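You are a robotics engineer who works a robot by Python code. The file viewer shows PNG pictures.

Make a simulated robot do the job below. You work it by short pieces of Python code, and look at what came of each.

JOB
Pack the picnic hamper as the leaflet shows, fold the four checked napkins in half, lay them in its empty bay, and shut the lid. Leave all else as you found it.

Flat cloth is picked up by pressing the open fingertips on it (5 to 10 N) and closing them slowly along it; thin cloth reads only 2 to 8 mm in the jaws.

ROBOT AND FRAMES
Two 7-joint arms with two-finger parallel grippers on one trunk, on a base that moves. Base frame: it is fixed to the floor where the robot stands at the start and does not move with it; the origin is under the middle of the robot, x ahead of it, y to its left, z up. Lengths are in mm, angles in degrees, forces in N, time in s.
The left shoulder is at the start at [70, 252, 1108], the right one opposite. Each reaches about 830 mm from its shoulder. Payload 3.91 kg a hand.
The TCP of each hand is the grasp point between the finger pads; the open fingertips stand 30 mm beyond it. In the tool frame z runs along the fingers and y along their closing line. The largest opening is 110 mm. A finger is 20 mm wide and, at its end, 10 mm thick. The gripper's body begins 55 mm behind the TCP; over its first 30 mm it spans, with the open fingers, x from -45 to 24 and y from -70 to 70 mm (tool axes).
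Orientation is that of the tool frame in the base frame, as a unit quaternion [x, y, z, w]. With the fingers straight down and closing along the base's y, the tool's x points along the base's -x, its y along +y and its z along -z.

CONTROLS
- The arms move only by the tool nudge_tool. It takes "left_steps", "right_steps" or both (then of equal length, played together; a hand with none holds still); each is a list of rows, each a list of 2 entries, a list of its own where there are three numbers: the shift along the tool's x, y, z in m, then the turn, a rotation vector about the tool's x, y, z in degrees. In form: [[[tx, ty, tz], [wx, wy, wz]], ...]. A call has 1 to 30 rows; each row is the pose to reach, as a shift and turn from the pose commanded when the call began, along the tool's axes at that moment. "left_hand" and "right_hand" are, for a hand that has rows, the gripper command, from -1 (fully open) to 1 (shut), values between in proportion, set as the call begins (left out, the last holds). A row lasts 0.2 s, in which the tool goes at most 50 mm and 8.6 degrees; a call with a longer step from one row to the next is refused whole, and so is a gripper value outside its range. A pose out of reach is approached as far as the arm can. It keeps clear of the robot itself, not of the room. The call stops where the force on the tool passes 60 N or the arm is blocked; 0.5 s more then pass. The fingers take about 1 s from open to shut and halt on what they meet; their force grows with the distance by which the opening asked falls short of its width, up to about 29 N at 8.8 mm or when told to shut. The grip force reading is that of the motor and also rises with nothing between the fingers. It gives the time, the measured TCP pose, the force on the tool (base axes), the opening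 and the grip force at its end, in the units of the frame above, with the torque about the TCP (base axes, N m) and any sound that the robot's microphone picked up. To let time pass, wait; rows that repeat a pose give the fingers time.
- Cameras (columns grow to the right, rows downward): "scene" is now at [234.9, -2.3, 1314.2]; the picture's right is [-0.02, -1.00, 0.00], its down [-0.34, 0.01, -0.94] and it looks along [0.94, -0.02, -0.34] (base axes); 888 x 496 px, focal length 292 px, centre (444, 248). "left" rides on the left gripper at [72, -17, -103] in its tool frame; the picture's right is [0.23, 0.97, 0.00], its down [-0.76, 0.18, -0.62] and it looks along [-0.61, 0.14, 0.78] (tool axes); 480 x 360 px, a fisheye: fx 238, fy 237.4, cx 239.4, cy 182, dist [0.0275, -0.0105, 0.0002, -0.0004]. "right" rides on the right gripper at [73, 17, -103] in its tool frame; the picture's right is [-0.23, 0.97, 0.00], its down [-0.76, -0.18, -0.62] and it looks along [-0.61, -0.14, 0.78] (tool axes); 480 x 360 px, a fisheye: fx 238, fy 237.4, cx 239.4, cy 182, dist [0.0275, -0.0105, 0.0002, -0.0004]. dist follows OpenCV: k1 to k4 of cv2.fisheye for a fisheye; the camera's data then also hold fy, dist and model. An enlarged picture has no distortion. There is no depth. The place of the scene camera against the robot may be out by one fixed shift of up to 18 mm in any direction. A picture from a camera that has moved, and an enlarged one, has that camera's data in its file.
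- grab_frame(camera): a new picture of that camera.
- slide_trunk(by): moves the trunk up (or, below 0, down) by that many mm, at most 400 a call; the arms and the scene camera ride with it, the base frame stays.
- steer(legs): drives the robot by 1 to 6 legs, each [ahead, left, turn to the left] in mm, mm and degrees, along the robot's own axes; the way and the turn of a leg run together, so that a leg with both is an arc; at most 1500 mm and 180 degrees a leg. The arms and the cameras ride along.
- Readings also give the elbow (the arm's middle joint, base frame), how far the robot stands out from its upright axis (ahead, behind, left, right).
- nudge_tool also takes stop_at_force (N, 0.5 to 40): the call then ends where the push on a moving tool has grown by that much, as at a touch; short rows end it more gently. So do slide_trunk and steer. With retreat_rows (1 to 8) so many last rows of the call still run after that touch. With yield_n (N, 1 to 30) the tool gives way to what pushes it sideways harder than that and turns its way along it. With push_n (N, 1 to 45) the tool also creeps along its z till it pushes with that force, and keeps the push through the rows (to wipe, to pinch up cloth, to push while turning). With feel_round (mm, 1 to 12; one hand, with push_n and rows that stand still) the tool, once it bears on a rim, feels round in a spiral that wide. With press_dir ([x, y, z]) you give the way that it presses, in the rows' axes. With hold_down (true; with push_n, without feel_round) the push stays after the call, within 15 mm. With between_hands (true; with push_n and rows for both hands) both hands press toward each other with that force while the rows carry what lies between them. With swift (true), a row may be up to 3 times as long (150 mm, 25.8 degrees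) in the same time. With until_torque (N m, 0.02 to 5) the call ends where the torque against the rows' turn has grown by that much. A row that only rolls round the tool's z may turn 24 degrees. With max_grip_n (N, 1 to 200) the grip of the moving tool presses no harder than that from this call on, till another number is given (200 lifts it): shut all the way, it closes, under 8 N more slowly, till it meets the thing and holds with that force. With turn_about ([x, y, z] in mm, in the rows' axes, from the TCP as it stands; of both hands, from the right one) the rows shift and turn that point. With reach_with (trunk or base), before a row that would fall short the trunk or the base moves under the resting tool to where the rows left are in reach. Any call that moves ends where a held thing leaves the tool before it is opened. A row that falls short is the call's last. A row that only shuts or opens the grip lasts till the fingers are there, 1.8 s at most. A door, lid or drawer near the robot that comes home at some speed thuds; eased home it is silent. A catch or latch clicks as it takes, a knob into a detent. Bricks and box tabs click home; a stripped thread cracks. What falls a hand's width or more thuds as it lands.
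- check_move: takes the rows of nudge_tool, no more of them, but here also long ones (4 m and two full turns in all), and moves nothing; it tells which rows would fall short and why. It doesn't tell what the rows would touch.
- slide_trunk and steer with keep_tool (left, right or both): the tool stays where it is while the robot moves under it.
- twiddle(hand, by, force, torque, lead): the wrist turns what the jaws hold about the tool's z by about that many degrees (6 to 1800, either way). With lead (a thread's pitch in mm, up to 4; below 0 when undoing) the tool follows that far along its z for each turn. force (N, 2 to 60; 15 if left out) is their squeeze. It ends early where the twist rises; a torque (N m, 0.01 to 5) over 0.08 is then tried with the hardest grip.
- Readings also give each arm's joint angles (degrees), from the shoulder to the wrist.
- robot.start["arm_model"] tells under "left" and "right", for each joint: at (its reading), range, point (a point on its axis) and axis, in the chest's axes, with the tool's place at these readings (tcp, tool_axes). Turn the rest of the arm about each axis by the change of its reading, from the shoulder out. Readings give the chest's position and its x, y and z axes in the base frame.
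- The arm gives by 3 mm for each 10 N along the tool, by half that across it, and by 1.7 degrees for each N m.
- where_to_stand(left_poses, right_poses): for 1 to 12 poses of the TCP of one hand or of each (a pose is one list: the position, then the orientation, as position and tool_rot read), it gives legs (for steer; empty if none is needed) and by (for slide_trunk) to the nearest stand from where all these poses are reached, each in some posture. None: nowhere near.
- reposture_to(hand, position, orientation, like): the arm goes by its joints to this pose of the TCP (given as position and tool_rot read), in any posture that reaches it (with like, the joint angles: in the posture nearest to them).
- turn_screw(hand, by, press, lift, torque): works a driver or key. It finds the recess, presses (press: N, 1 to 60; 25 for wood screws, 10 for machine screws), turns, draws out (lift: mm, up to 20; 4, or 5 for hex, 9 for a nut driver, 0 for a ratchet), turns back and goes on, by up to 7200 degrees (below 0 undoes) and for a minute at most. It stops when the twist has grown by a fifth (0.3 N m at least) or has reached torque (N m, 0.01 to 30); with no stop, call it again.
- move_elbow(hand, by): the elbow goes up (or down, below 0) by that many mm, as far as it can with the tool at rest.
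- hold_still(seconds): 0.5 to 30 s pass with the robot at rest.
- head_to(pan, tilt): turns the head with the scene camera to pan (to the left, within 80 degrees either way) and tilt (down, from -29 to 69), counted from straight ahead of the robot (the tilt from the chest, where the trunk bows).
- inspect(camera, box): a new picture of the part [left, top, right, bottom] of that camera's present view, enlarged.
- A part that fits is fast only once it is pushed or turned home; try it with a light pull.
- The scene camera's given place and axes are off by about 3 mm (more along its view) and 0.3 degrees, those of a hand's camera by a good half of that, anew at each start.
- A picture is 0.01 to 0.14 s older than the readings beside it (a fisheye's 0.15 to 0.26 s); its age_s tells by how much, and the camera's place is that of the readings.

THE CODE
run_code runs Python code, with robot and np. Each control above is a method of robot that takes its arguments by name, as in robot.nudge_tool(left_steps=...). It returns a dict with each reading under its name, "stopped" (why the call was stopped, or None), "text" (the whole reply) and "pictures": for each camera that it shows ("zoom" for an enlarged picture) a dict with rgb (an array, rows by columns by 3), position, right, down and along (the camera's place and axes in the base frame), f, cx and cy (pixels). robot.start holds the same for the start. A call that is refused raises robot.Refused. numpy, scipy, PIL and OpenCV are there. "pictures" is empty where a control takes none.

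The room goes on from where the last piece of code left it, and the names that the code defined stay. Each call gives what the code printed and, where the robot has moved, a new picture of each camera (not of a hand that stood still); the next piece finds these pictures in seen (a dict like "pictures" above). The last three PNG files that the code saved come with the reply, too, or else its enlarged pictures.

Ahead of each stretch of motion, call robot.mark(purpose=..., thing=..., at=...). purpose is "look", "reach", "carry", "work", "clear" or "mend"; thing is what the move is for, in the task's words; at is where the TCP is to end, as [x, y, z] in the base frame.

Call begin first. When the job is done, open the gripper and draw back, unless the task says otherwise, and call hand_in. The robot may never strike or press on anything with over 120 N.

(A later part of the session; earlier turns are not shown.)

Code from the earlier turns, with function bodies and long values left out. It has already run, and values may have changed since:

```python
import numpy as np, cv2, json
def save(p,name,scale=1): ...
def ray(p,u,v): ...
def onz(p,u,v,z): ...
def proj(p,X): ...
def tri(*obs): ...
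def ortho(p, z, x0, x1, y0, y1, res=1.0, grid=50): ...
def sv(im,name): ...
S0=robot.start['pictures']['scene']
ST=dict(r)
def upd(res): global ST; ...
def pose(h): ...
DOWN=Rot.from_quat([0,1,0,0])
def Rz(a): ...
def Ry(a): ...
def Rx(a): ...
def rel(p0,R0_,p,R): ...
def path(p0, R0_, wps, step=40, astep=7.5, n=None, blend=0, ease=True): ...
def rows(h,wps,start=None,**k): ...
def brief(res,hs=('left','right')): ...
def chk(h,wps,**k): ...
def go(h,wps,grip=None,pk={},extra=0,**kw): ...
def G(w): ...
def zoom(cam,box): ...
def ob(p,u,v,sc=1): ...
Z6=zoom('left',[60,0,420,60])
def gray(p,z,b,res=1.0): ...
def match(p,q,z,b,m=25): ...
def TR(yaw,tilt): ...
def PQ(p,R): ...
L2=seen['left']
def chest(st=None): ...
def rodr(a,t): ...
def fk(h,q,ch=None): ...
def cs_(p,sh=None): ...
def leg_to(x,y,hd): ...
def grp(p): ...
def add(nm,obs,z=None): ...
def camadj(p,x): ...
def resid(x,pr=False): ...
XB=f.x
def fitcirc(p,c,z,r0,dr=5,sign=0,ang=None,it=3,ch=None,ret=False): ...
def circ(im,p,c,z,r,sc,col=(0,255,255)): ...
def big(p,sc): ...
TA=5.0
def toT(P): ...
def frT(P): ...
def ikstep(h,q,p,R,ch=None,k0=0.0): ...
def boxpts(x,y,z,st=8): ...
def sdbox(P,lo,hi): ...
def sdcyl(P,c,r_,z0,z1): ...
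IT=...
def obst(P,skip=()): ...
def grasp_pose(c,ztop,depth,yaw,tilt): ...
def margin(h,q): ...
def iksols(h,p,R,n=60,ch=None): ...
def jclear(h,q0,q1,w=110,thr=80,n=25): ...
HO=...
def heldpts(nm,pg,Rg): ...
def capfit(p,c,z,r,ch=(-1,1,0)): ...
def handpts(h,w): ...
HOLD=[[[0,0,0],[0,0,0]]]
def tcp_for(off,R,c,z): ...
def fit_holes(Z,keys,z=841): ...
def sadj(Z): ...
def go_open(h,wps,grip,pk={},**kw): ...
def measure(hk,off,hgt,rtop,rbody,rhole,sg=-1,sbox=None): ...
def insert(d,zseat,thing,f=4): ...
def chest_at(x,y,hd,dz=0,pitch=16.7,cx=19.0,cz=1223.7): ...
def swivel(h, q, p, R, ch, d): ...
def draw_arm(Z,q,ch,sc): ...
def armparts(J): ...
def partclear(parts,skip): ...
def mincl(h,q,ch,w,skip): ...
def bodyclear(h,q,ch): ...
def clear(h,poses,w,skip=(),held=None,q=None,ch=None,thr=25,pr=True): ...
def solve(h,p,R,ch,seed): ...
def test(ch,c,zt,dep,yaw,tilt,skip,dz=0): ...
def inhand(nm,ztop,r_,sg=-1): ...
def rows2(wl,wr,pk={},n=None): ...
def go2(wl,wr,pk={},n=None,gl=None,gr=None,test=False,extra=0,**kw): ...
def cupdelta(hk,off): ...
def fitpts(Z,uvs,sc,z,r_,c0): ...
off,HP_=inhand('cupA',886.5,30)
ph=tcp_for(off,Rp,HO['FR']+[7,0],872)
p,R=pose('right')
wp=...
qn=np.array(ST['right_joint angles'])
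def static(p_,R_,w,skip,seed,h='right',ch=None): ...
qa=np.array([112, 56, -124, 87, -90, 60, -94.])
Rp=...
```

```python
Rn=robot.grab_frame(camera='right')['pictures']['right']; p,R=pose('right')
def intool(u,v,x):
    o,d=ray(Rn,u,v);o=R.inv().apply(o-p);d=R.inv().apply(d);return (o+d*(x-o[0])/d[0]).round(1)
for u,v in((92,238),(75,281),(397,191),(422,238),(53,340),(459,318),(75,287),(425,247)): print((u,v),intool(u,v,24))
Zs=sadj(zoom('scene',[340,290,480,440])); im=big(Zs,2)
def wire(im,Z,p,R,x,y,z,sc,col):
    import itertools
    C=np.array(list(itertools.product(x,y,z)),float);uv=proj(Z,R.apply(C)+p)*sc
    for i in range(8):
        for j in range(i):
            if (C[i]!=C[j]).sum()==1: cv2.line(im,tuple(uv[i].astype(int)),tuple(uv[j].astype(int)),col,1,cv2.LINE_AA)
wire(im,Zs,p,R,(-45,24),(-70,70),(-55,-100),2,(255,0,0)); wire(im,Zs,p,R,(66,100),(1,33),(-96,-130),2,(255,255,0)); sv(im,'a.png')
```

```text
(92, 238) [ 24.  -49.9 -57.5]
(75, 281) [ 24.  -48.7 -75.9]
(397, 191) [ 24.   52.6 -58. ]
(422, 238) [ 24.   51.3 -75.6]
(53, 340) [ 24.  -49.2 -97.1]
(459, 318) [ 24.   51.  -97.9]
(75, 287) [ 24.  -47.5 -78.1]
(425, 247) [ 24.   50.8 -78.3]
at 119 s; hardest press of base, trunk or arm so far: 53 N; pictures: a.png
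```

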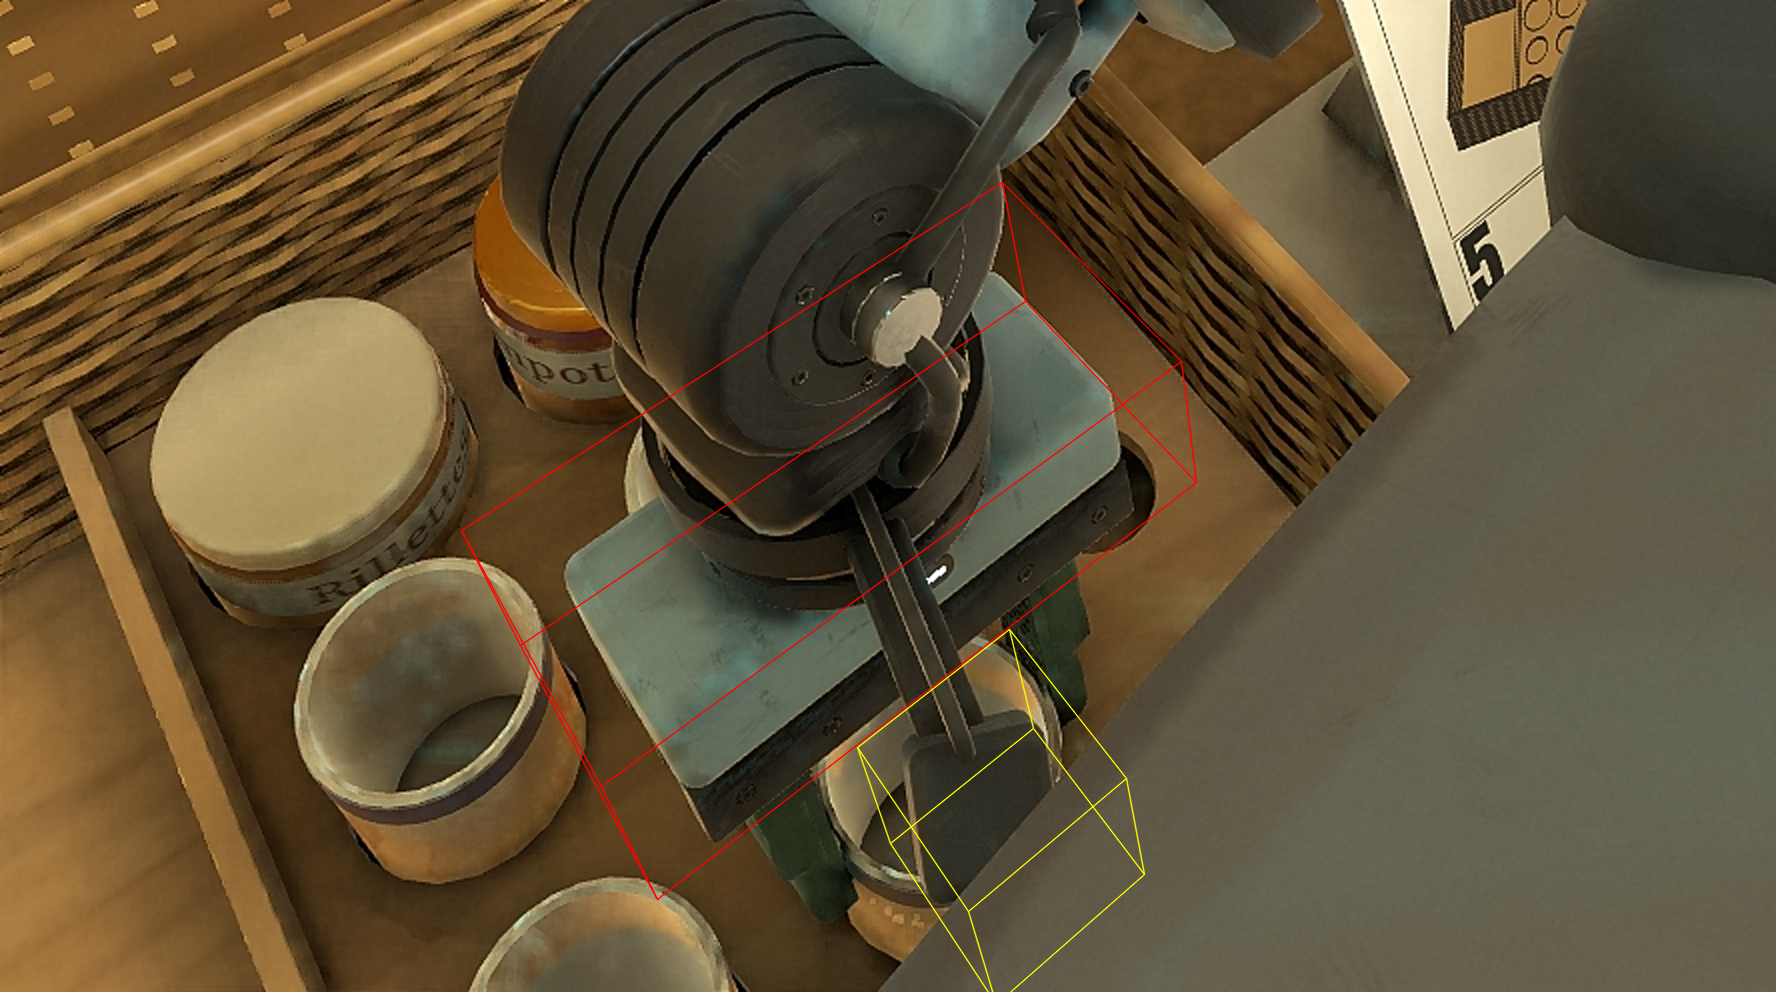

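```python
def handpts(h,w):
    sy=1 if h=='right' else -1
    F=np.vstack([boxpts((-9,9),(w/2,w/2+10),(0,30),5),boxpts((-10,10),(w/2,w/2+16),(-70,0),6)]); F=np.vstack([F,F*[1,-1,1]])
    B=np.vstack([boxpts((-45,24),(-55,55),(-100,-55))])
    C=boxpts((56,96),(sy*17-19,sy*17+19),(-132,-90),10)
    return {'fing':F,'body':B,'cam':C}
p,R=pose('right')
for dsw in (0,12):
  q_=swivel('right',qn,p,R,None,dsw)
  for yaw,tilt,yaw2 in((5,6,-82),(5,10,-82),(-5,10,-78),(12,10,-78)):
    pg,Rg=grasp_pose(IT['salt'][0],877,15,yaw,tilt); print(dsw,yaw,tilt,yaw2)
    wp=[(p+[0,0,70],R),([590,-490,1025],TR(3,0)),([685,-630,1040],TR(0,3)),([730,-672,1000],Rg),(pg+[-2,-8,50],Rg),(pg,Rg)]
    q=clear('right',path(p,R,wp,blend=15),56,skip=['cupA','salt'],q=q_,thr=25)
    pp,Rp=grasp_pose(HO['S'],882,15,yaw2,tilt)
    wp=[(pg+[-5,-8,110],Rg),([675,-620,1075],TR(-30,tilt)),(pp+[15,5,150],Rp),(pp+[0,0,80],Rp),(pp,Rp)]
    q=clear('right',path(pg,Rg,wp,blend=15),42,skip=['salt'],q=q,thr=25)
```

```text
0 5 6 -82
15 rows; ik err 0.1 margin 10 (4, 1) q [112, 59, -123, 89, -91, 57, -140] elbow [510.0, -810.0, 1223.0] {'body/lid': (20, 14), 'body/hR': (21, 14), 'body/hB': (21, 14), 'fing/cupB': (23, 0), 'fore2/leaflet': (23, 14)}
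19 rows; ik err 0.2 margin 9 (4, 15) q [115, 54, -129, 131, -108, 69, -4] elbow [527.0, -786.0, 1234.0] {'fing/leaflet': (6, 10), 'body/hR': (11, 18), 'fore2/leaflet': (11, 18), 'body/lid': (21, 0), 'fing/hR': (24, 18)}
0 5 10 -82
15 rows; ik err 0.1 margin 10 (4, 1) q [113, 61, -124, 93, -96, 54, -135] elbow [502.0, -818.0, 1224.0] {'fore2/leaflet': (13, 14), 'body/lid': (20, 14), 'cam/leaflet': (21, 11), 'body/hR': (21, 14), 'body/hB': (21, 14), 'fing/cupB': (23, 0)}
19 rows; ik err 0.2 margin 9 (4, 15) q [114, 51, -128, 130, -108, 73, -1] elbow [537.0, -772.0, 1232.0] {'fing/leaflet': (6, 10), 'body/hR': (14, 18), 'fore2/leaflet': (15, 18), 'body/lid': (21, 0), 'fing/hR': (23, 16), 'fing/plate': (24, 18)}
0 -5 10 -78
15 rows; ik err 0.1 margin 10 (4, 1) q [113, 60, -124, 93, -97, 56, -124] elbow [505.0, -815.0, 1224.0] {'fore2/leaflet': (14, 14), 'body/hR': (15, 14), 'body/hB': (17, 14), 'body/lid': (17, 14), 'cam/leaflet': (22, 11), 'fing/cupB': (23, 0)}
18 rows; ik err 0.2 margin 9 (4, 14) q [114, 51, -128, 130, -109, 73, -5] elbow [537.0, -772.0, 1232.0] {'fing/leaflet': (7, 9), 'body/hR': (13, 17), 'fore2/leaflet': (16, 17), 'body/lid': (20, 0), 'fing/hR': (21, 15), 'fing/plate': (24, 17)}
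0 12 10 -78
15 rows; ik err 0.1 margin 10 (4, 1) q [113, 62, -124, 93, -95, 53, -144] elbow [501.0, -820.0, 1223.0] {'fore2/leaflet': (13, 14), 'cam/leaflet': (17, 11), 'body/lid': (17, 14), 'body/hR': (21, 14), 'body/hB': (21, 14), 'fing/cupB': (23, 0)}
20 rows; ik err 0.2 margin 9 (4, 16) q [114, 51, -128, 130, -109, 73, -5] elbow [537.0, -773.0, 1232.0] {'fing/leaflet': (5, 11), 'body/hR': (13, 19), 'fore2/leaflet': (16, 19), 'body/lid': (18, 0), 'fing/hR': (21, 17), 'cam/leaflet': (23, 1), 'fing/plate': (24, 19)}
12 5 6 -82
15 rows; ik err 0.1 margin 10 (4, 1) q [119, 56, -135, 89, -86, 52, -140] elbow [517.0, -799.0, 1245.0] {'body/lid': (20, 14), 'body/hR': (21, 14), 'body/hB': (21, 14), 'fing/cupB': (23, 0)}
19 rows; ik err 0.2 margin 6 (3, 18) q [125, 48, -141, 131, -106, 60, -1] elbow [538.0, -762.0, 1272.0] {'fing/leaflet': (6, 10), 'body/hR': (11, 18), 'fore2/leaflet': (19, 18), 'body/lid': (21, 0), 'fing/hR': (24, 18)}
12 5 10 -82
15 rows; ik err 0.1 margin 10 (4, 1) q [120, 58, -136, 93, -92, 49, -135] elbow [510.0, -807.0, 1246.0] {'body/lid': (20, 14), 'fore2/leaflet': (20, 14), 'cam/leaflet': (21, 11), 'body/hR': (21, 14), 'body/hB': (21, 14), 'fing/cupB': (23, 0)}
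19 rows; ik err 0.2 margin 8 (3, 18) q [123, 45, -139, 130, -106, 64, 1] elbow [547.0, -747.0, 1270.0] {'fing/leaflet': (6, 10), 'body/hR': (14, 18), 'body/lid': (21, 0), 'fing/hR': (23, 16), 'fing/plate': (24, 18)}
12 -5 10 -78
15 rows; ik err 0.1 margin 10 (4, 1) q [121, 57, -136, 93, -93, 50, -123] elbow [514.0, -803.0, 1247.0] {'body/hR': (15, 14), 'body/hB': (17, 14), 'body/lid': (17, 14), 'fore2/leaflet': (21, 14), 'cam/leaflet': (22, 11), 'fing/cupB': (23, 0)}
18 rows; ik err 0.2 margin 8 (3, 17) q [123, 45, -139, 130, -107, 64, -2] elbow [547.0, -748.0, 1269.0] {'fing/leaflet': (7, 9), 'body/hR': (13, 17), 'body/lid': (20, 0), 'fing/hR': (21, 15), 'fing/plate': (24, 17)}
12 12 10 -78
15 rows; ik err 0.1 margin 10 (4, 1) q [120, 59, -135, 93, -90, 48, -144] elbow [509.0, -810.0, 1245.0] {'cam/leaflet': (17, 11), 'body/lid': (17, 14), 'fore2/leaflet': (19, 14), 'body/hR': (21, 14), 'body/hB': (21, 14), 'fing/cupB': (23, 0)}
20 rows; ik err 0.2 margin 8 (3, 19) q [123, 46, -139, 130, -107, 64, -2] elbow [547.0, -748.0, 1269.0] {'fing/leaflet': (5, 11), 'body/hR': (13, 19), 'body/lid': (18, 0), 'fing/hR': (21, 17), 'cam/leaflet': (23, 1), 'fing/plate': (24, 19)}
at 119 s; hardest press of base, trunk or arm so far: 53 N; pictures: none, as the robot has not moved
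```

```python
pg,Rg=grasp_pose(IT['salt'][0],877,15,5,7)
wp=[(p+[0,0,70],R),([595,-490,1025],TR(3,0)),([688,-630,1040],TR(2,3)),([732,-672,1000],Rg),(pg+[-2,-10,52],Rg)]
q=clear('right',path(p,R,wp,blend=15),68,skip=['cupA'],thr=30); c=chk('right',wp,blend=15)
if 'every row' in c['text']:
    robot.mark(purpose="clear",thing="fourth cup, then on to the salt shaker",at=list(wp[-1][0]))
    go_open('right',wp,G(68),pk=dict(blend=15))
    Za=zoom('right',[180,50,320,190]); ft=fitcirc(Za,IT['salt'][0],877,16,6,-1); print(ft)
    im=big(Za,1.2)
    for z,r_ in((877,16),(803,17)): circ(im,Za,ft[0],z,r_,1.2)
    sv(im,'a.png'); save(zoom('scene',[370,170,490,300]),'b.png',1.5)
```

```text
14 rows; ik err 0.1 margin 10 (4, 1) q [119, 64, -122, 94, -90, 63, -140] elbow [492.0, -829.0, 1241.0] {'fing/cupB': (17, 0), 'cam/leaflet': (25, 11), 'body/leaflet': (29, 6), 'body/lid': (29, 13)}
14 rows: every row is in reach
t=122.5 stopped=None
 right p=[745.7, -653.6, 943.7] q=[-0.045, 0.997, 0.004, 0.062] F=[0.2, -0.2, 0.6] T=[0.03, 0.03, -0.01] open=68.0 gf=0.1
   j=[117.3, 64.1, -120.3, 93.8, -90.9, 63.8, -140.6] elbow=[490.8, -830.1, 1238.1] 
   right joints allow a turn about the tool's z of: [310.0, -30.0] | hardest press of base, trunk or arm so far: 53 N
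(array([ 750.1, -642.4]), np.float64(32.3), 0.07, 90)
at 123 s; hardest press of base, trunk or arm so far: 53 N; pictures: scene, right, a.png, b.png
```

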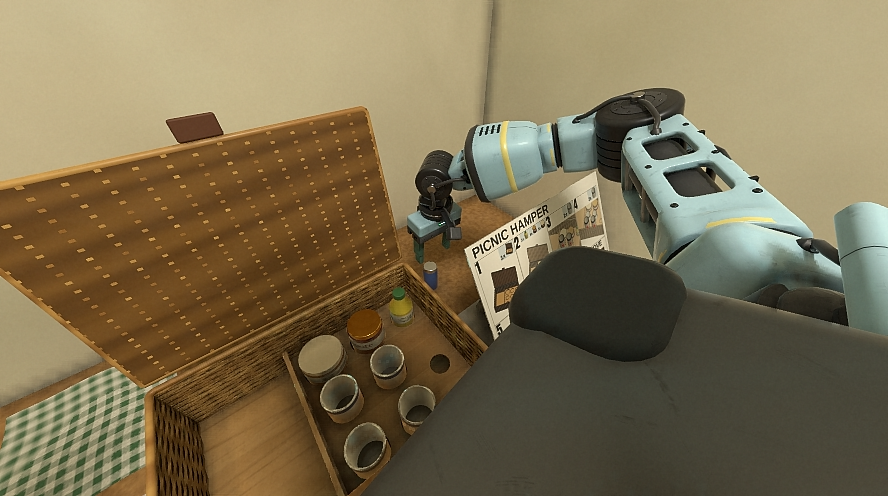

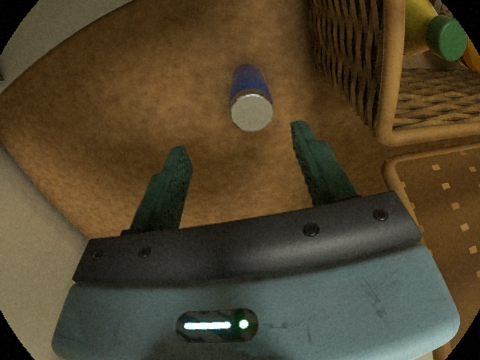

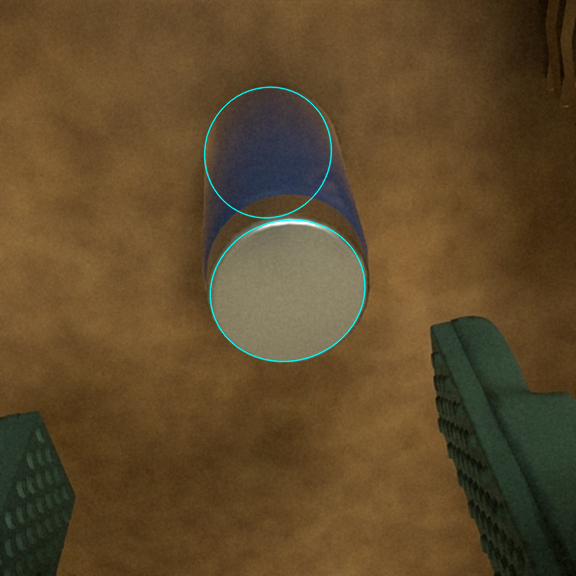

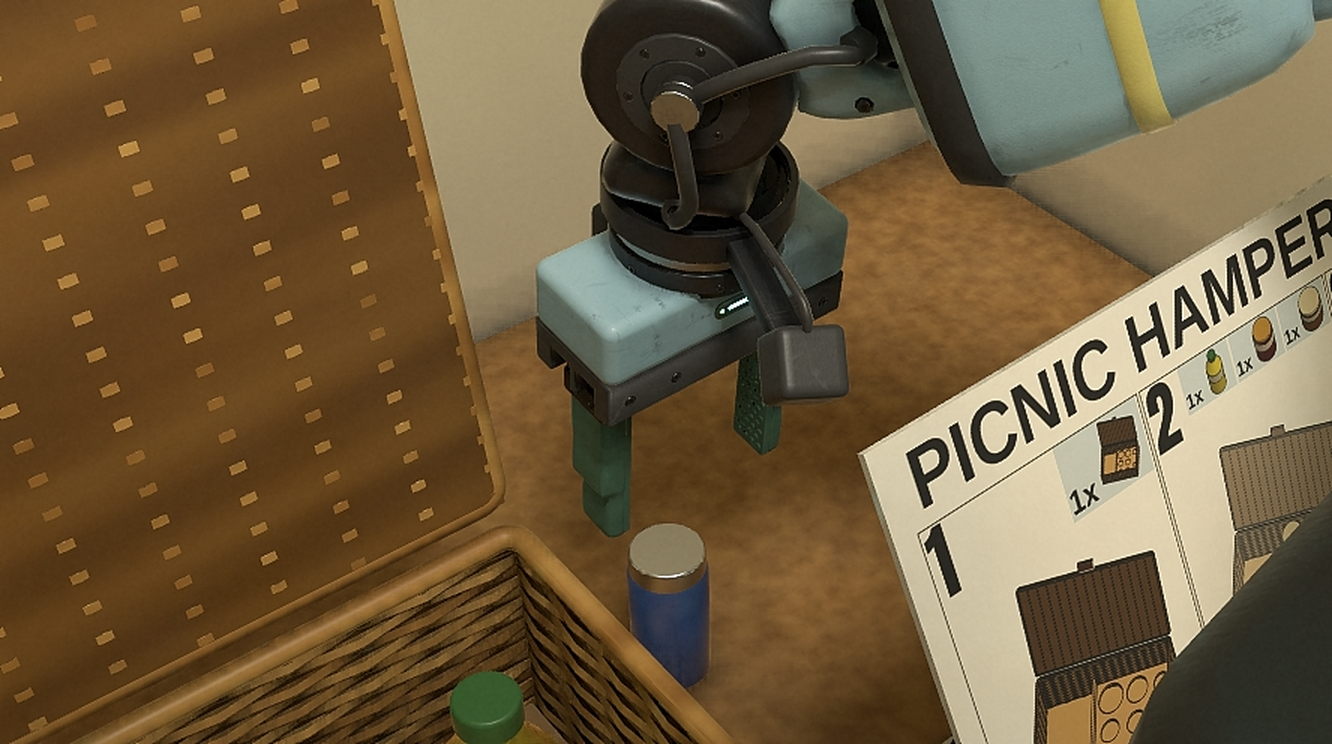

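```python
IT['salt'][0]=np.array([750.2,-642.5]); pg,Rg=grasp_pose(IT['salt'][0],877,17,5,8); wp=[(pg+[-1,-2,28],Rg),(pg,Rg)]
clear('right',path(*pose('right'),wp,step=18,blend=6),56,skip=['salt'],thr=35)
robot.mark(purpose="reach",thing="salt shaker",at=list(pg))
go('right',wp,grip=G(54),pk=dict(step=18,blend=6))
res=upd(robot.nudge_tool(right_steps=HOLD,right_hand=1,max_grip_n=20)); brief(res,('right',))
off,HP_=inhand('salt',877,16.1); print(off)
p,R=pose('right'); Rp=Rz(-86)*R
ph=tcp_for(off,Rp,HO['S']+[0,1],866)
wp=[(p+[-5,-8,110],R),([690,-615,1072],Rz(-15)*R),([610,-520,1068],Rz(-55)*R),(np.r_[ph[:2]+[8,10],1030],Rp),(ph,Rp)]
clear('right',path(p,R,wp,blend=15),35,skip=['salt'],held=HP_,thr=30); c=chk('right',wp,blend=15)
clear('right',path(p,R,wp+[(ph-[0,0,58],Rp)],blend=15),44,skip=['salt'],thr=30)
```

```text
5 rows; ik err 0.2 margin 25 (3, 4) q [111, 60, -122, 91, -94, 56, -137] elbow [506.0, -814.0, 1220.0] {'fore2/leaflet': (16, 4), 'body/lid': (18, 4), 'body/hR': (19, 4), 'body/hB': (19, 4), 'fing/lid': (29, 4), 'wrist/lid': (29, 4), 'fing/hR': (30, 4), 'fing/hB': (30, 4)}
t=124.0 stopped=None
 right p=[747.8, -642.2, 889.4] q=[-0.045, 0.997, 0.006, 0.068] F=[0.3, 0.0, 0.5] T=[0.01, 0.05, -0.01] open=54.2 gf=0.1
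   j=[112.7, 60.3, -123.5, 91.2, -93.0, 55.6, -137.8] elbow=[507.2, -814.0, 1222.1] 
   right joints allow a turn about the tool's z of: [310.0, -30.0] | hardest press of base, trunk or arm so far: 53 N
t=124.9 stopped=None
 right p=[747.8, -642.1, 889.4] q=[-0.045, 0.997, 0.006, 0.068] F=[0.2, -0.1, 0.6] T=[0.03, 0.03, 0.0] open=34.9 gf=19.0
   j=[112.6, 60.3, -123.5, 91.2, -93.0, 55.6, -137.8] elbow=[507.2, -814.0, 1222.1] 
   right joints allow a turn about the tool's z of: [310.0, -30.0] | hardest press of base, trunk or arm so far: 53 N
(array([ 751.1, -643.4]), np.float64(32.8), 0.21, 90)
[ 8.61300877 -2.09781112 86.01718008]
18 rows; ik err 0.2 margin 9 (4, 15) q [123, 55, -126, 134, -100, 75, -6] elbow [521.0, -792.0, 1262.0] {'body/lid': (17, 3), 'held/hR': (19, 17), 'held/table': (24, 0), 'fing/hR': (24, 17), 'held/plate': (25, 17), 'body/hR': (28, 0), 'fore2/leaflet': (29, 0)}
18 rows: every row is in reach
19 rows; ik err 0.2 margin 9 (4, 15) q [115, 52, -129, 130, -109, 70, -3] elbow [534.0, -777.0, 1234.0] {'body/hR': (10, 18), 'fore2/leaflet': (12, 18), 'body/lid': (17, 3), 'fing/plate': (22, 18), 'fing/hR': (24, 18)}
at 125 s; hardest press of base, trunk or arm so far: 53 N; pictures: scene, right, a.png
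```

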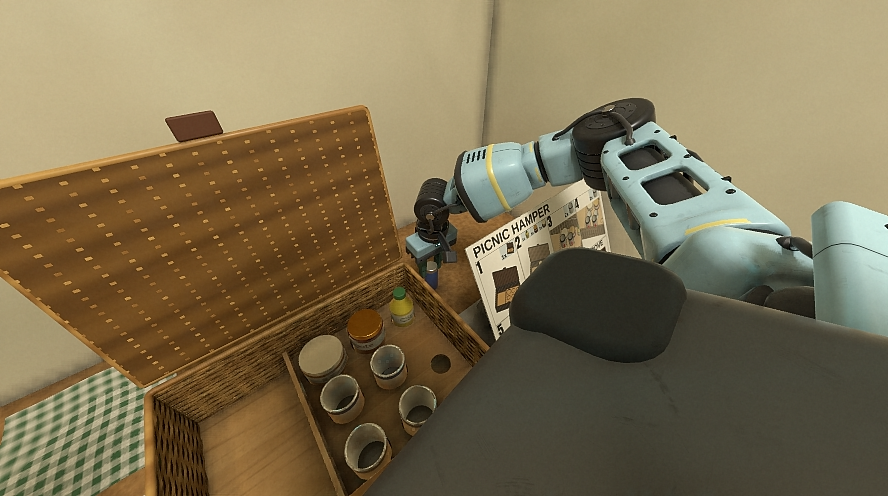

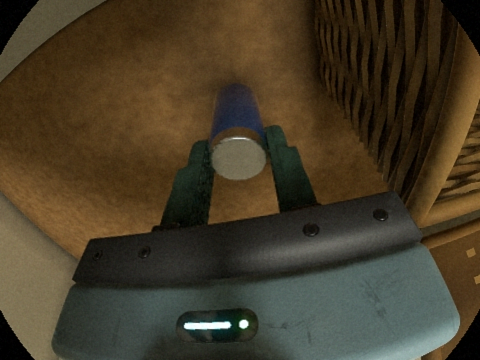

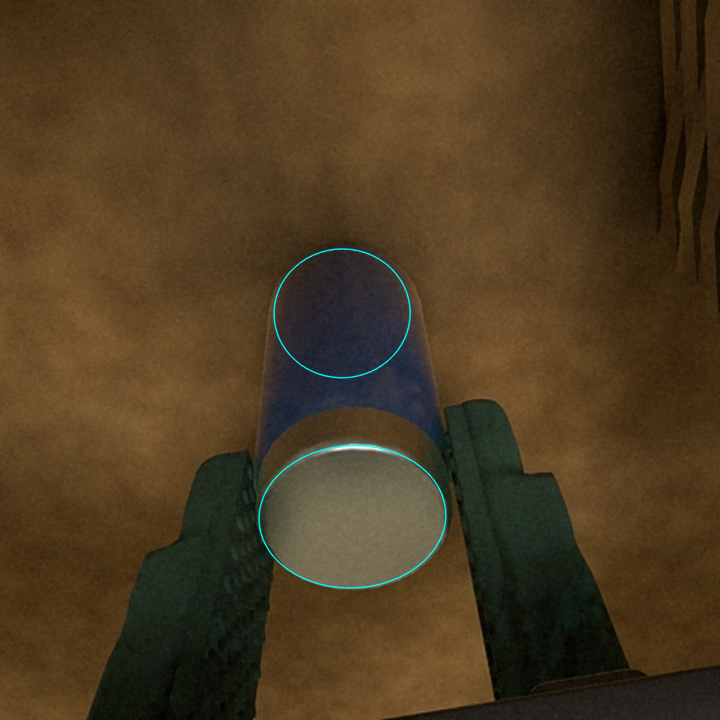

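```python
robot.mark(purpose="carry",thing="salt shaker to the small hole",at=list(ph))
go('right',wp,pk=dict(blend=15,step=38))
b,t,h,Zg=measure('S',off,74,16.4,17.6,19.7)
print(fitcirc(Zg,b,b[2]+1,17.6,3,0,ang=-81+np.arange(120,240,2),ch=(-1,0,1)))
```

```text
t=129.0 stopped=None
 right p=[542.2, -532.4, 951.5] q=[0.65, 0.757, -0.044, 0.058] F=[-0.3, -0.5, -1.4] T=[0.04, -0.05, 0.0] open=34.9 gf=18.7
   j=[121.0, 55.1, -123.9, 134.0, -100.7, 76.8, -5.2] elbow=[521.9, -790.9, 1256.0] 
   right joints allow a turn about the tool's z of: [180.0, -170.0] | hardest press of base, trunk or arm so far: 53 N
model [ 541.5 -536.5  865.1] top (array([ 541.7, -537. ]), np.float64(31.7), 0.17, 90) hole (array([ 536.7, -539.4]), np.float64(39.3), 0.06, 56)
(array([ 542.2, -537.7]), np.float64(37.1), 0.17, 60)
at 129 s; hardest press of base, trunk or arm so far: 53 N; pictures: scene, right, a.png, b.png
```

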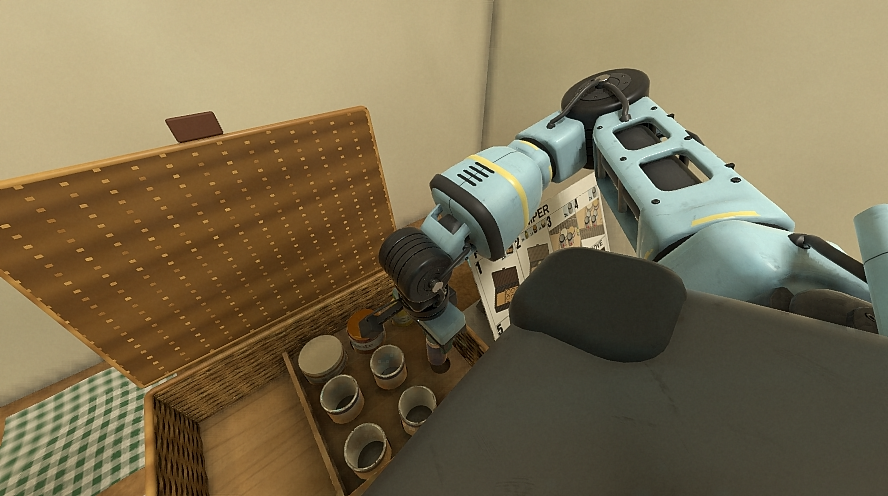

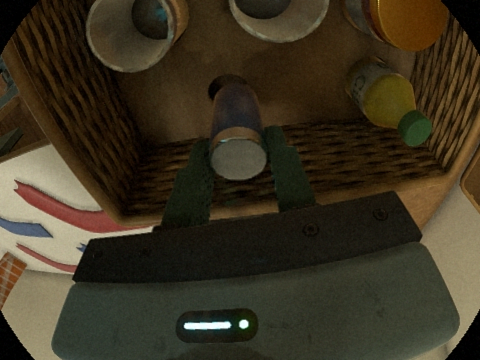

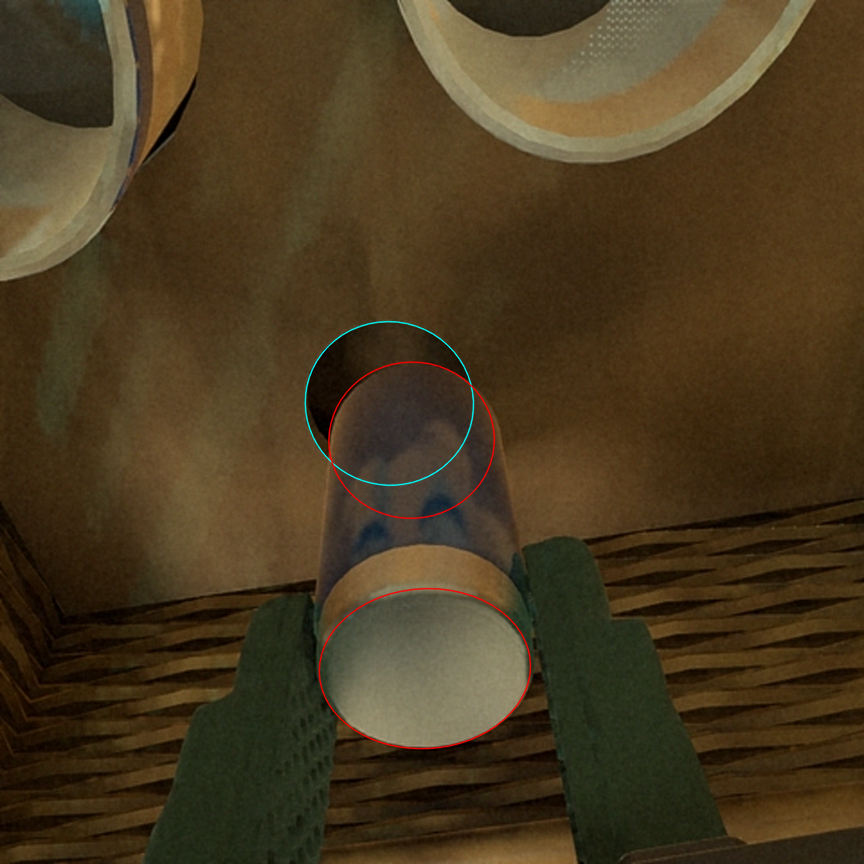

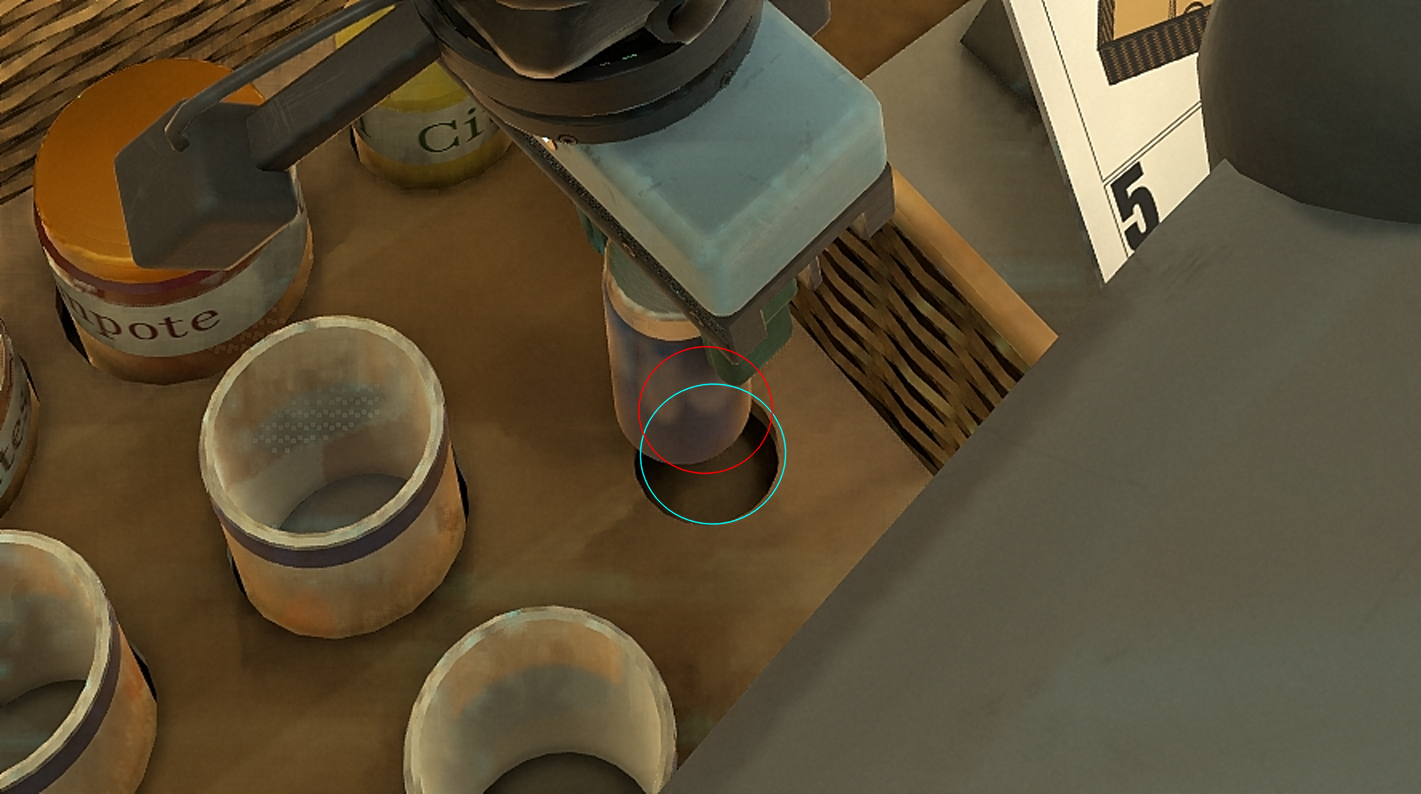

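```python
res=insert([-5.5,-3.0],894,"salt shaker into its hole",4)
```

```text
t=132.3 stopped=stopped in row 12 (right hand): the force on the tool changed by as much as was asked; the commanded pose now lies on the row's line, as far along as the tool got
 right p=[536.2, -535.7, 894.0] q=[0.649, 0.757, -0.046, 0.058] F=[-0.2, -0.2, 0.0] T=[-0.03, 0.04, 0.0] open=34.9 gf=18.6
   j=[110.1, 54.3, -123.5, 131.1, -110.5, 74.4, -3.1] elbow=[528.1, -785.9, 1216.0] 
   right joints allow a turn about the tool's z of: [180.0, -170.0] | hardest press of base, trunk or arm so far: 53 N | stopped in row 12 (right hand): the force on the tool changed by as much as was asked; the commanded pose now lies on the row's line, as far along as the tool got
at 132 s; hardest press of base, trunk or arm so far: 53 N; pictures: scene, right
```

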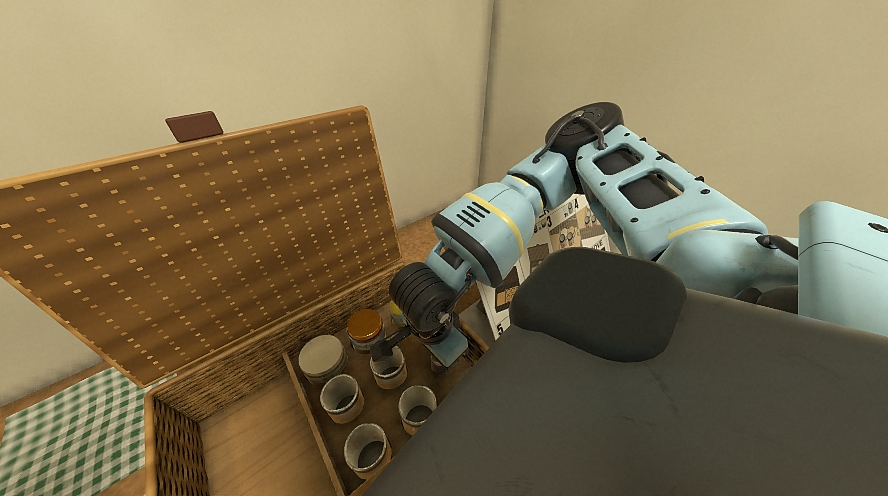

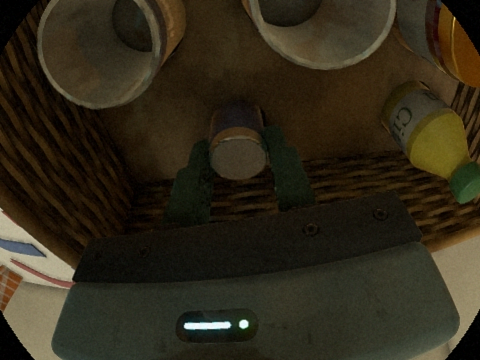

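```python
IT['salt'][0]=HO['S'].copy(); IT['salt'][2]=882
def orthoT(p,z,u0,u1,v0,v1,res=1.0,grid=50):
    q=dict(p)
    for a in('position','right','down','along'): q[a]=toT(np.array(p[a],float))
    return ortho(q,z,u0,u1,v0,v1,res,grid)
sv(orthoT(L2,802,320,980,-380,420,0.8,50),'a.png')
Ln=robot.grab_frame(camera='left')['pictures']['left']
sv(orthoT(Ln,802,320,980,-380,420,0.8,50),'b.png')
sv(orthoT(cs_(S0,XB[:3]),802,320,980,-380,420,0.8,50),'c.png')
```

```text
at 132 s; hardest press of base, trunk or arm so far: 53 N; pictures: a.png, b.png, c.png
```

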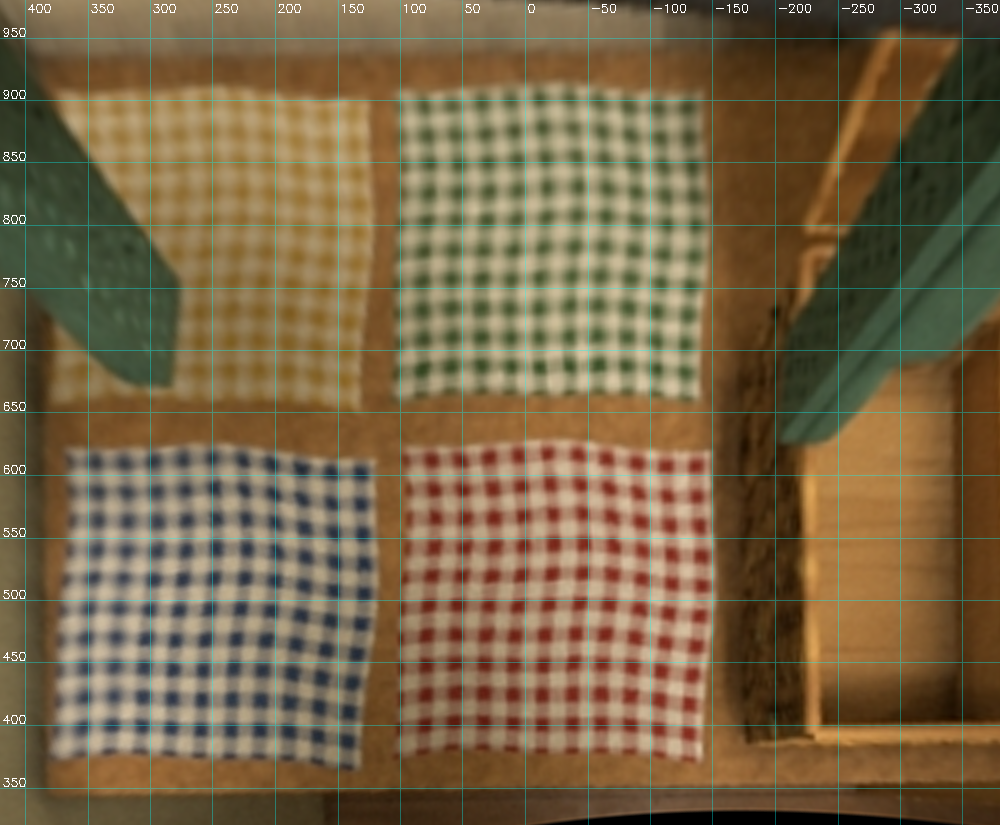

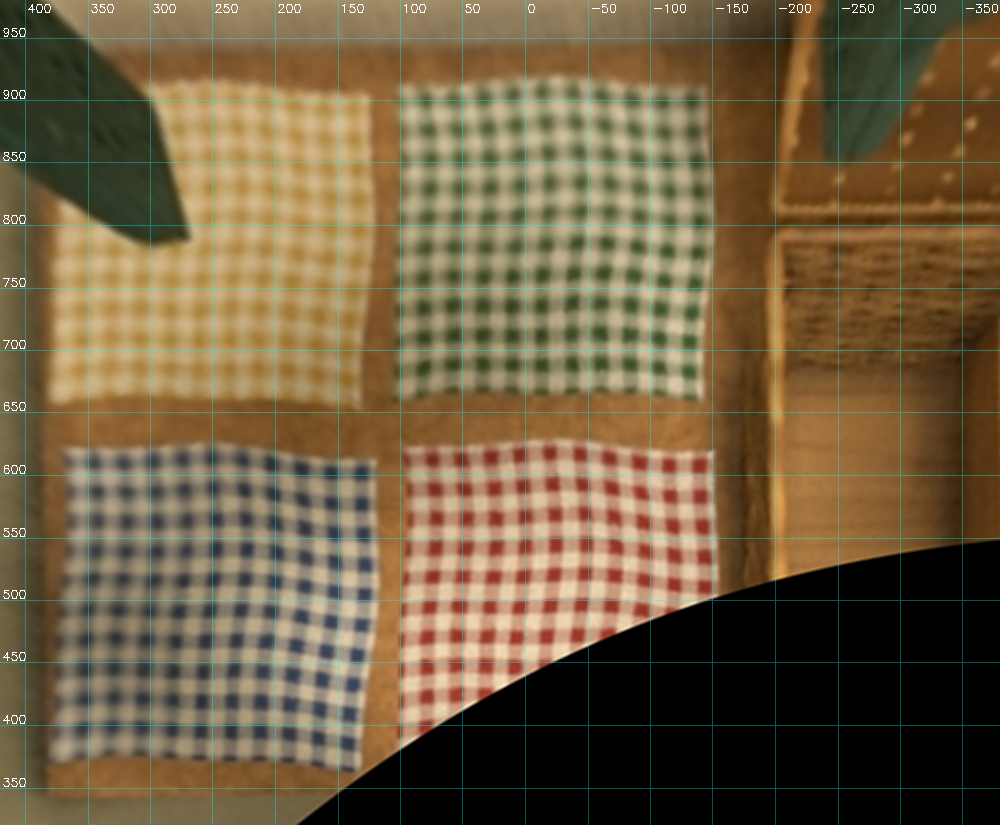

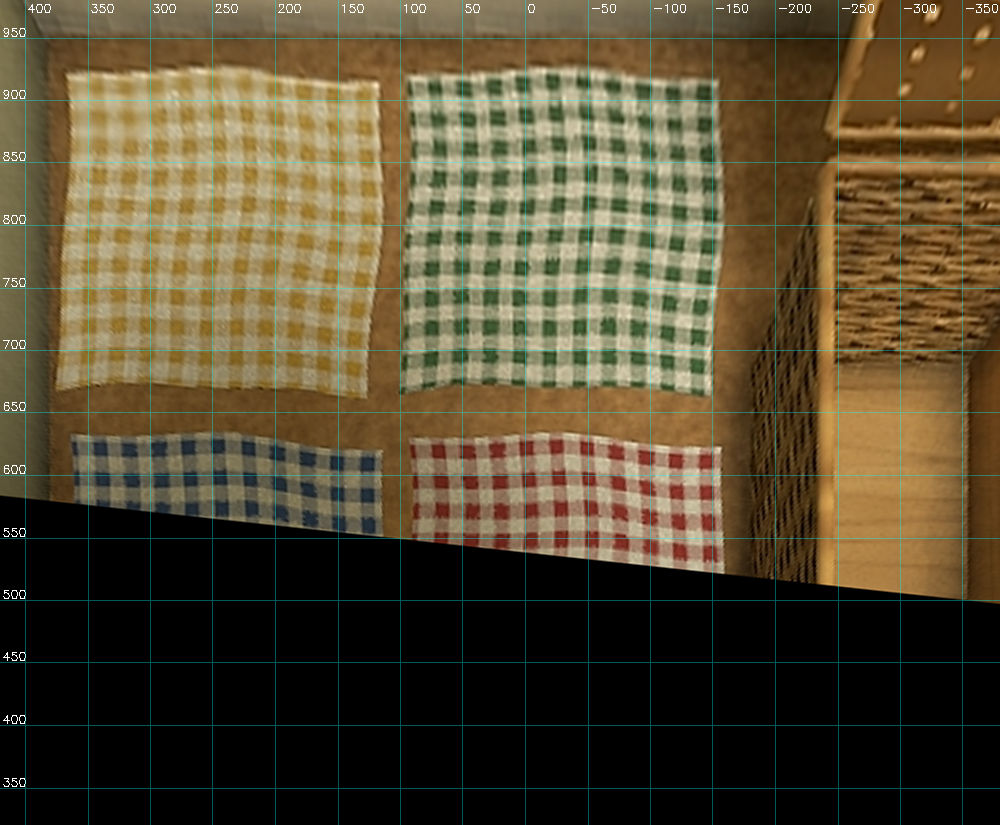

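```python
print('wall at floor',toT(onz(Z6,472/1.5,385/1.5,0)),toT(onz(Z6,530/1.5,210/1.5,0)),toT(onz(Z6,590/1.5,2/1.5,0)))
NAP={'red':((400,-22),(604,-27)),'blue':((397,256),(601,244)),'green':((687,-19),(893,-25)),'yellow':((683,256),(891,247))}
def tipT(u,v,z,tilt=0,yaw=0,roll=0):
    R=Rz(TA+yaw)*Rx(roll)*Ry(-tilt)*DOWN; return frT([u,v,z])-R.apply([0,0,30]),R
def chT(u,v,rel,**k):
    c=frT([u,v,0]); return chest_at(c[0],c[1],rel+TA,**k)
_ob=obst
def obst(P,skip=()):
    o=_ob(P,skip); T=toT(P); o['walls']=np.minimum(np.minimum(950-T[:,0],T[:,1]+1108),385-T[:,1]); return o
HPC={h:np.vstack([v[::4] for v in handpts(h,30).values()]) for h in('left','right')}
def spheres(h,q,ch):
    p,R,J,_=fk(h,q,ch); a=armparts(J); P=[HPC[h]@R.T+p];rr=[np.zeros(len(HPC[h]))]
    for k,(X,r_) in a.items(): P.append(X); rr.append(np.broadcast_to(r_,len(X)))
    return np.vstack(P),np.concatenate(rr),len(HPC[h])
def armscore(h,q,ch):
    P,rr,n=spheres(h,q,ch); o=obst(P[n+14:],skip=list(IT)); k=min(o,key=lambda k:(o[k]-rr[n+14:]).min()); room=(o[k]-rr[n+14:]).min()
    Pc=(P[:-9]-ch[0])@ch[1]; body=(sdbox(Pc,(-100,-150,-400),(125,150,60))-rr[:-9]).min()
    return room,k,body
def pairdist(ql,qr,ch):
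    A,ra,_=spheres('left',ql,ch);B,rb,_=spheres('right',qr,ch)
    return (np.linalg.norm(A[:,None]-B[None],axis=2)-ra[:,None]-rb[None]).min()
print(ST['left_joint angles'])
QL0=np.array([110,40,-80,100,-85,95,-110.]);QR0=np.array([95,35,-95,110,-115,85,-80.])
def evalstand(st,near,far,z=803,tn=0,tf=12,sw=(0,0),**k):
    ch=chT(*st,**k); out=[];qq=[]
    for h,pt,t,s_,seed in(('left',near,tn,sw[0],QL0),('right',far,tf,sw[1],QR0)):
        p,R=tipT(*pt,z,t); q,e=solve(h,p,R,ch,seed)
        if s_ and e<1: q=swivel(h,q,p,R,ch,s_)
        room,k_,body=armscore(h,q,ch); qq.append(q)
        out.append('%s e%.0f m%.0f %s room %.0f %s body %.0f'%(h[0],e,margin(h,q),q.round().astype(int).tolist(),room,k_,body))
    return ' | '.join(out)+' | pair %.0f'%pairdist(*qq,ch)
for st in((150,-200,12),(130,-220,15),(120,-260,10),(100,-300,15),(120,-330,20)):
    print(st)
    print('  red  ',evalstand(st,*NAP['red']))
    print('  place',evalstand(st,(432,-326),(636,-326),818))
    print('  high ',evalstand(st,(432,-208),(636,-208),1070))
```

```text
wall at floor [303.90467745 389.03378487   0.        ] [-66.19082039 400.96213205   0.        ] [-331.03120215  390.93699502    0.        ]
[132.6, 52.4, -83.7, 119.9, -76.9, 98.5, -113.9]
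(150, -200, 12)
  red   l e0 m17 [82, 36, -105, 127, -124, 81, -95] room 35 walls body 36 | r e0 m19 [86, -4, -99, 71, -120, 77, -87] room 44 hL body 20 | pair 31
  place l e0 m4 [85, -19, -105, 84, -110, 81, -84] room 51 hF body -7 | r e0 m33 [89, 47, -101, 111, -124, 71, -95] room 14 leaflet body 36 | pair 32
  high  l e0 m21 [114, 1, -82, 113, -81, 94, -79] room 212 walls body 25 | r e0 m18 [111, 30, -84, 108, -96, 97, -91] room 98 lid body 36 | pair 32
(130, -220, 15)
  red   l e0 m21 [83, 35, -103, 123, -121, 79, -102] room 46 walls body 36 | r e0 m19 [86, -4, -98, 65, -119, 76, -90] room 45 hL body 19 | pair 31
  place l e0 m4 [85, -19, -105, 83, -110, 81, -89] room 49 hF body -5 | r e0 m35 [89, 47, -100, 109, -122, 71, -95] room 14 leaflet body 36 | pair 32
  high  l e0 m20 [113, 2, -82, 110, -81, 95, -85] room 211 walls body 30 | r e0 m18 [111, 30, -84, 105, -96, 97, -92] room 99 lid body 36 | pair 32
(120, -260, 10)
  red   l e0 m18 [82, 47, -102, 126, -122, 77, -106] room 55 walls body 36 | r e0 m0 [85, -23, -97, 37, -116, 72, -104] room 49 hL body -12 | pair 31
  place l e0 m16 [86, -7, -103, 92, -111, 81, -86] room 50 hF body 14 | r e0 m43 [89, 33, -99, 98, -120, 72, -98] room 10 leaflet body 36 | pair 32
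  high  l e0 m19 [112, 13, -82, 117, -81, 96, -85] room 211 walls body 36 | r e0 m19 [111, 16, -84, 91, -98, 96, -96] room 105 lid body 36 | pair 32
(100, -300, 15)
  red   l e0 m26 [84, 46, -100, 118, -117, 75, -118] room 86 walls body 36 | r e23 m2 [81, -21, -85, 33, -124, 75, -107] room 27 hL body -9 | pair 16
  place l e0 m17 [87, -6, -103, 91, -111, 81, -94] room 46 hF body 17 | r e0 m43 [89, 33, -98, 95, -119, 72, -96] room 5 leaflet body 36 | pair 32
  high  l e0 m19 [112, 15, -82, 114, -82, 96, -95] room 217 walls body 36 | r e0 m19 [111, 16, -84, 85, -98, 96, -96] room 105 lid body 36 | pair 32
(120, -330, 20)
  red   l e0 m27 [84, 46, -100, 117, -116, 75, -124] room 106 walls body 36 | r e36 m5 [78, -18, -85, 38, -125, 78, -102] room 10 hL body -4 | pair 14
  place l e0 m18 [86, -5, -104, 96, -112, 81, -95] room 45 hF body 19 | r e0 m40 [89, 35, -99, 101, -121, 75, -88] room -0 leaflet body 36 | pair 32
  high  l e0 m19 [112, 16, -82, 116, -81, 96, -99] room 221 walls body 36 | r e0 m18 [111, 18, -84, 90, -98, 97, -89] room 96 lid body 36 | pair 32
at 132 s; hardest press of base, trunk or arm so far: 53 N; pictures: none, as the robot has not moved
```

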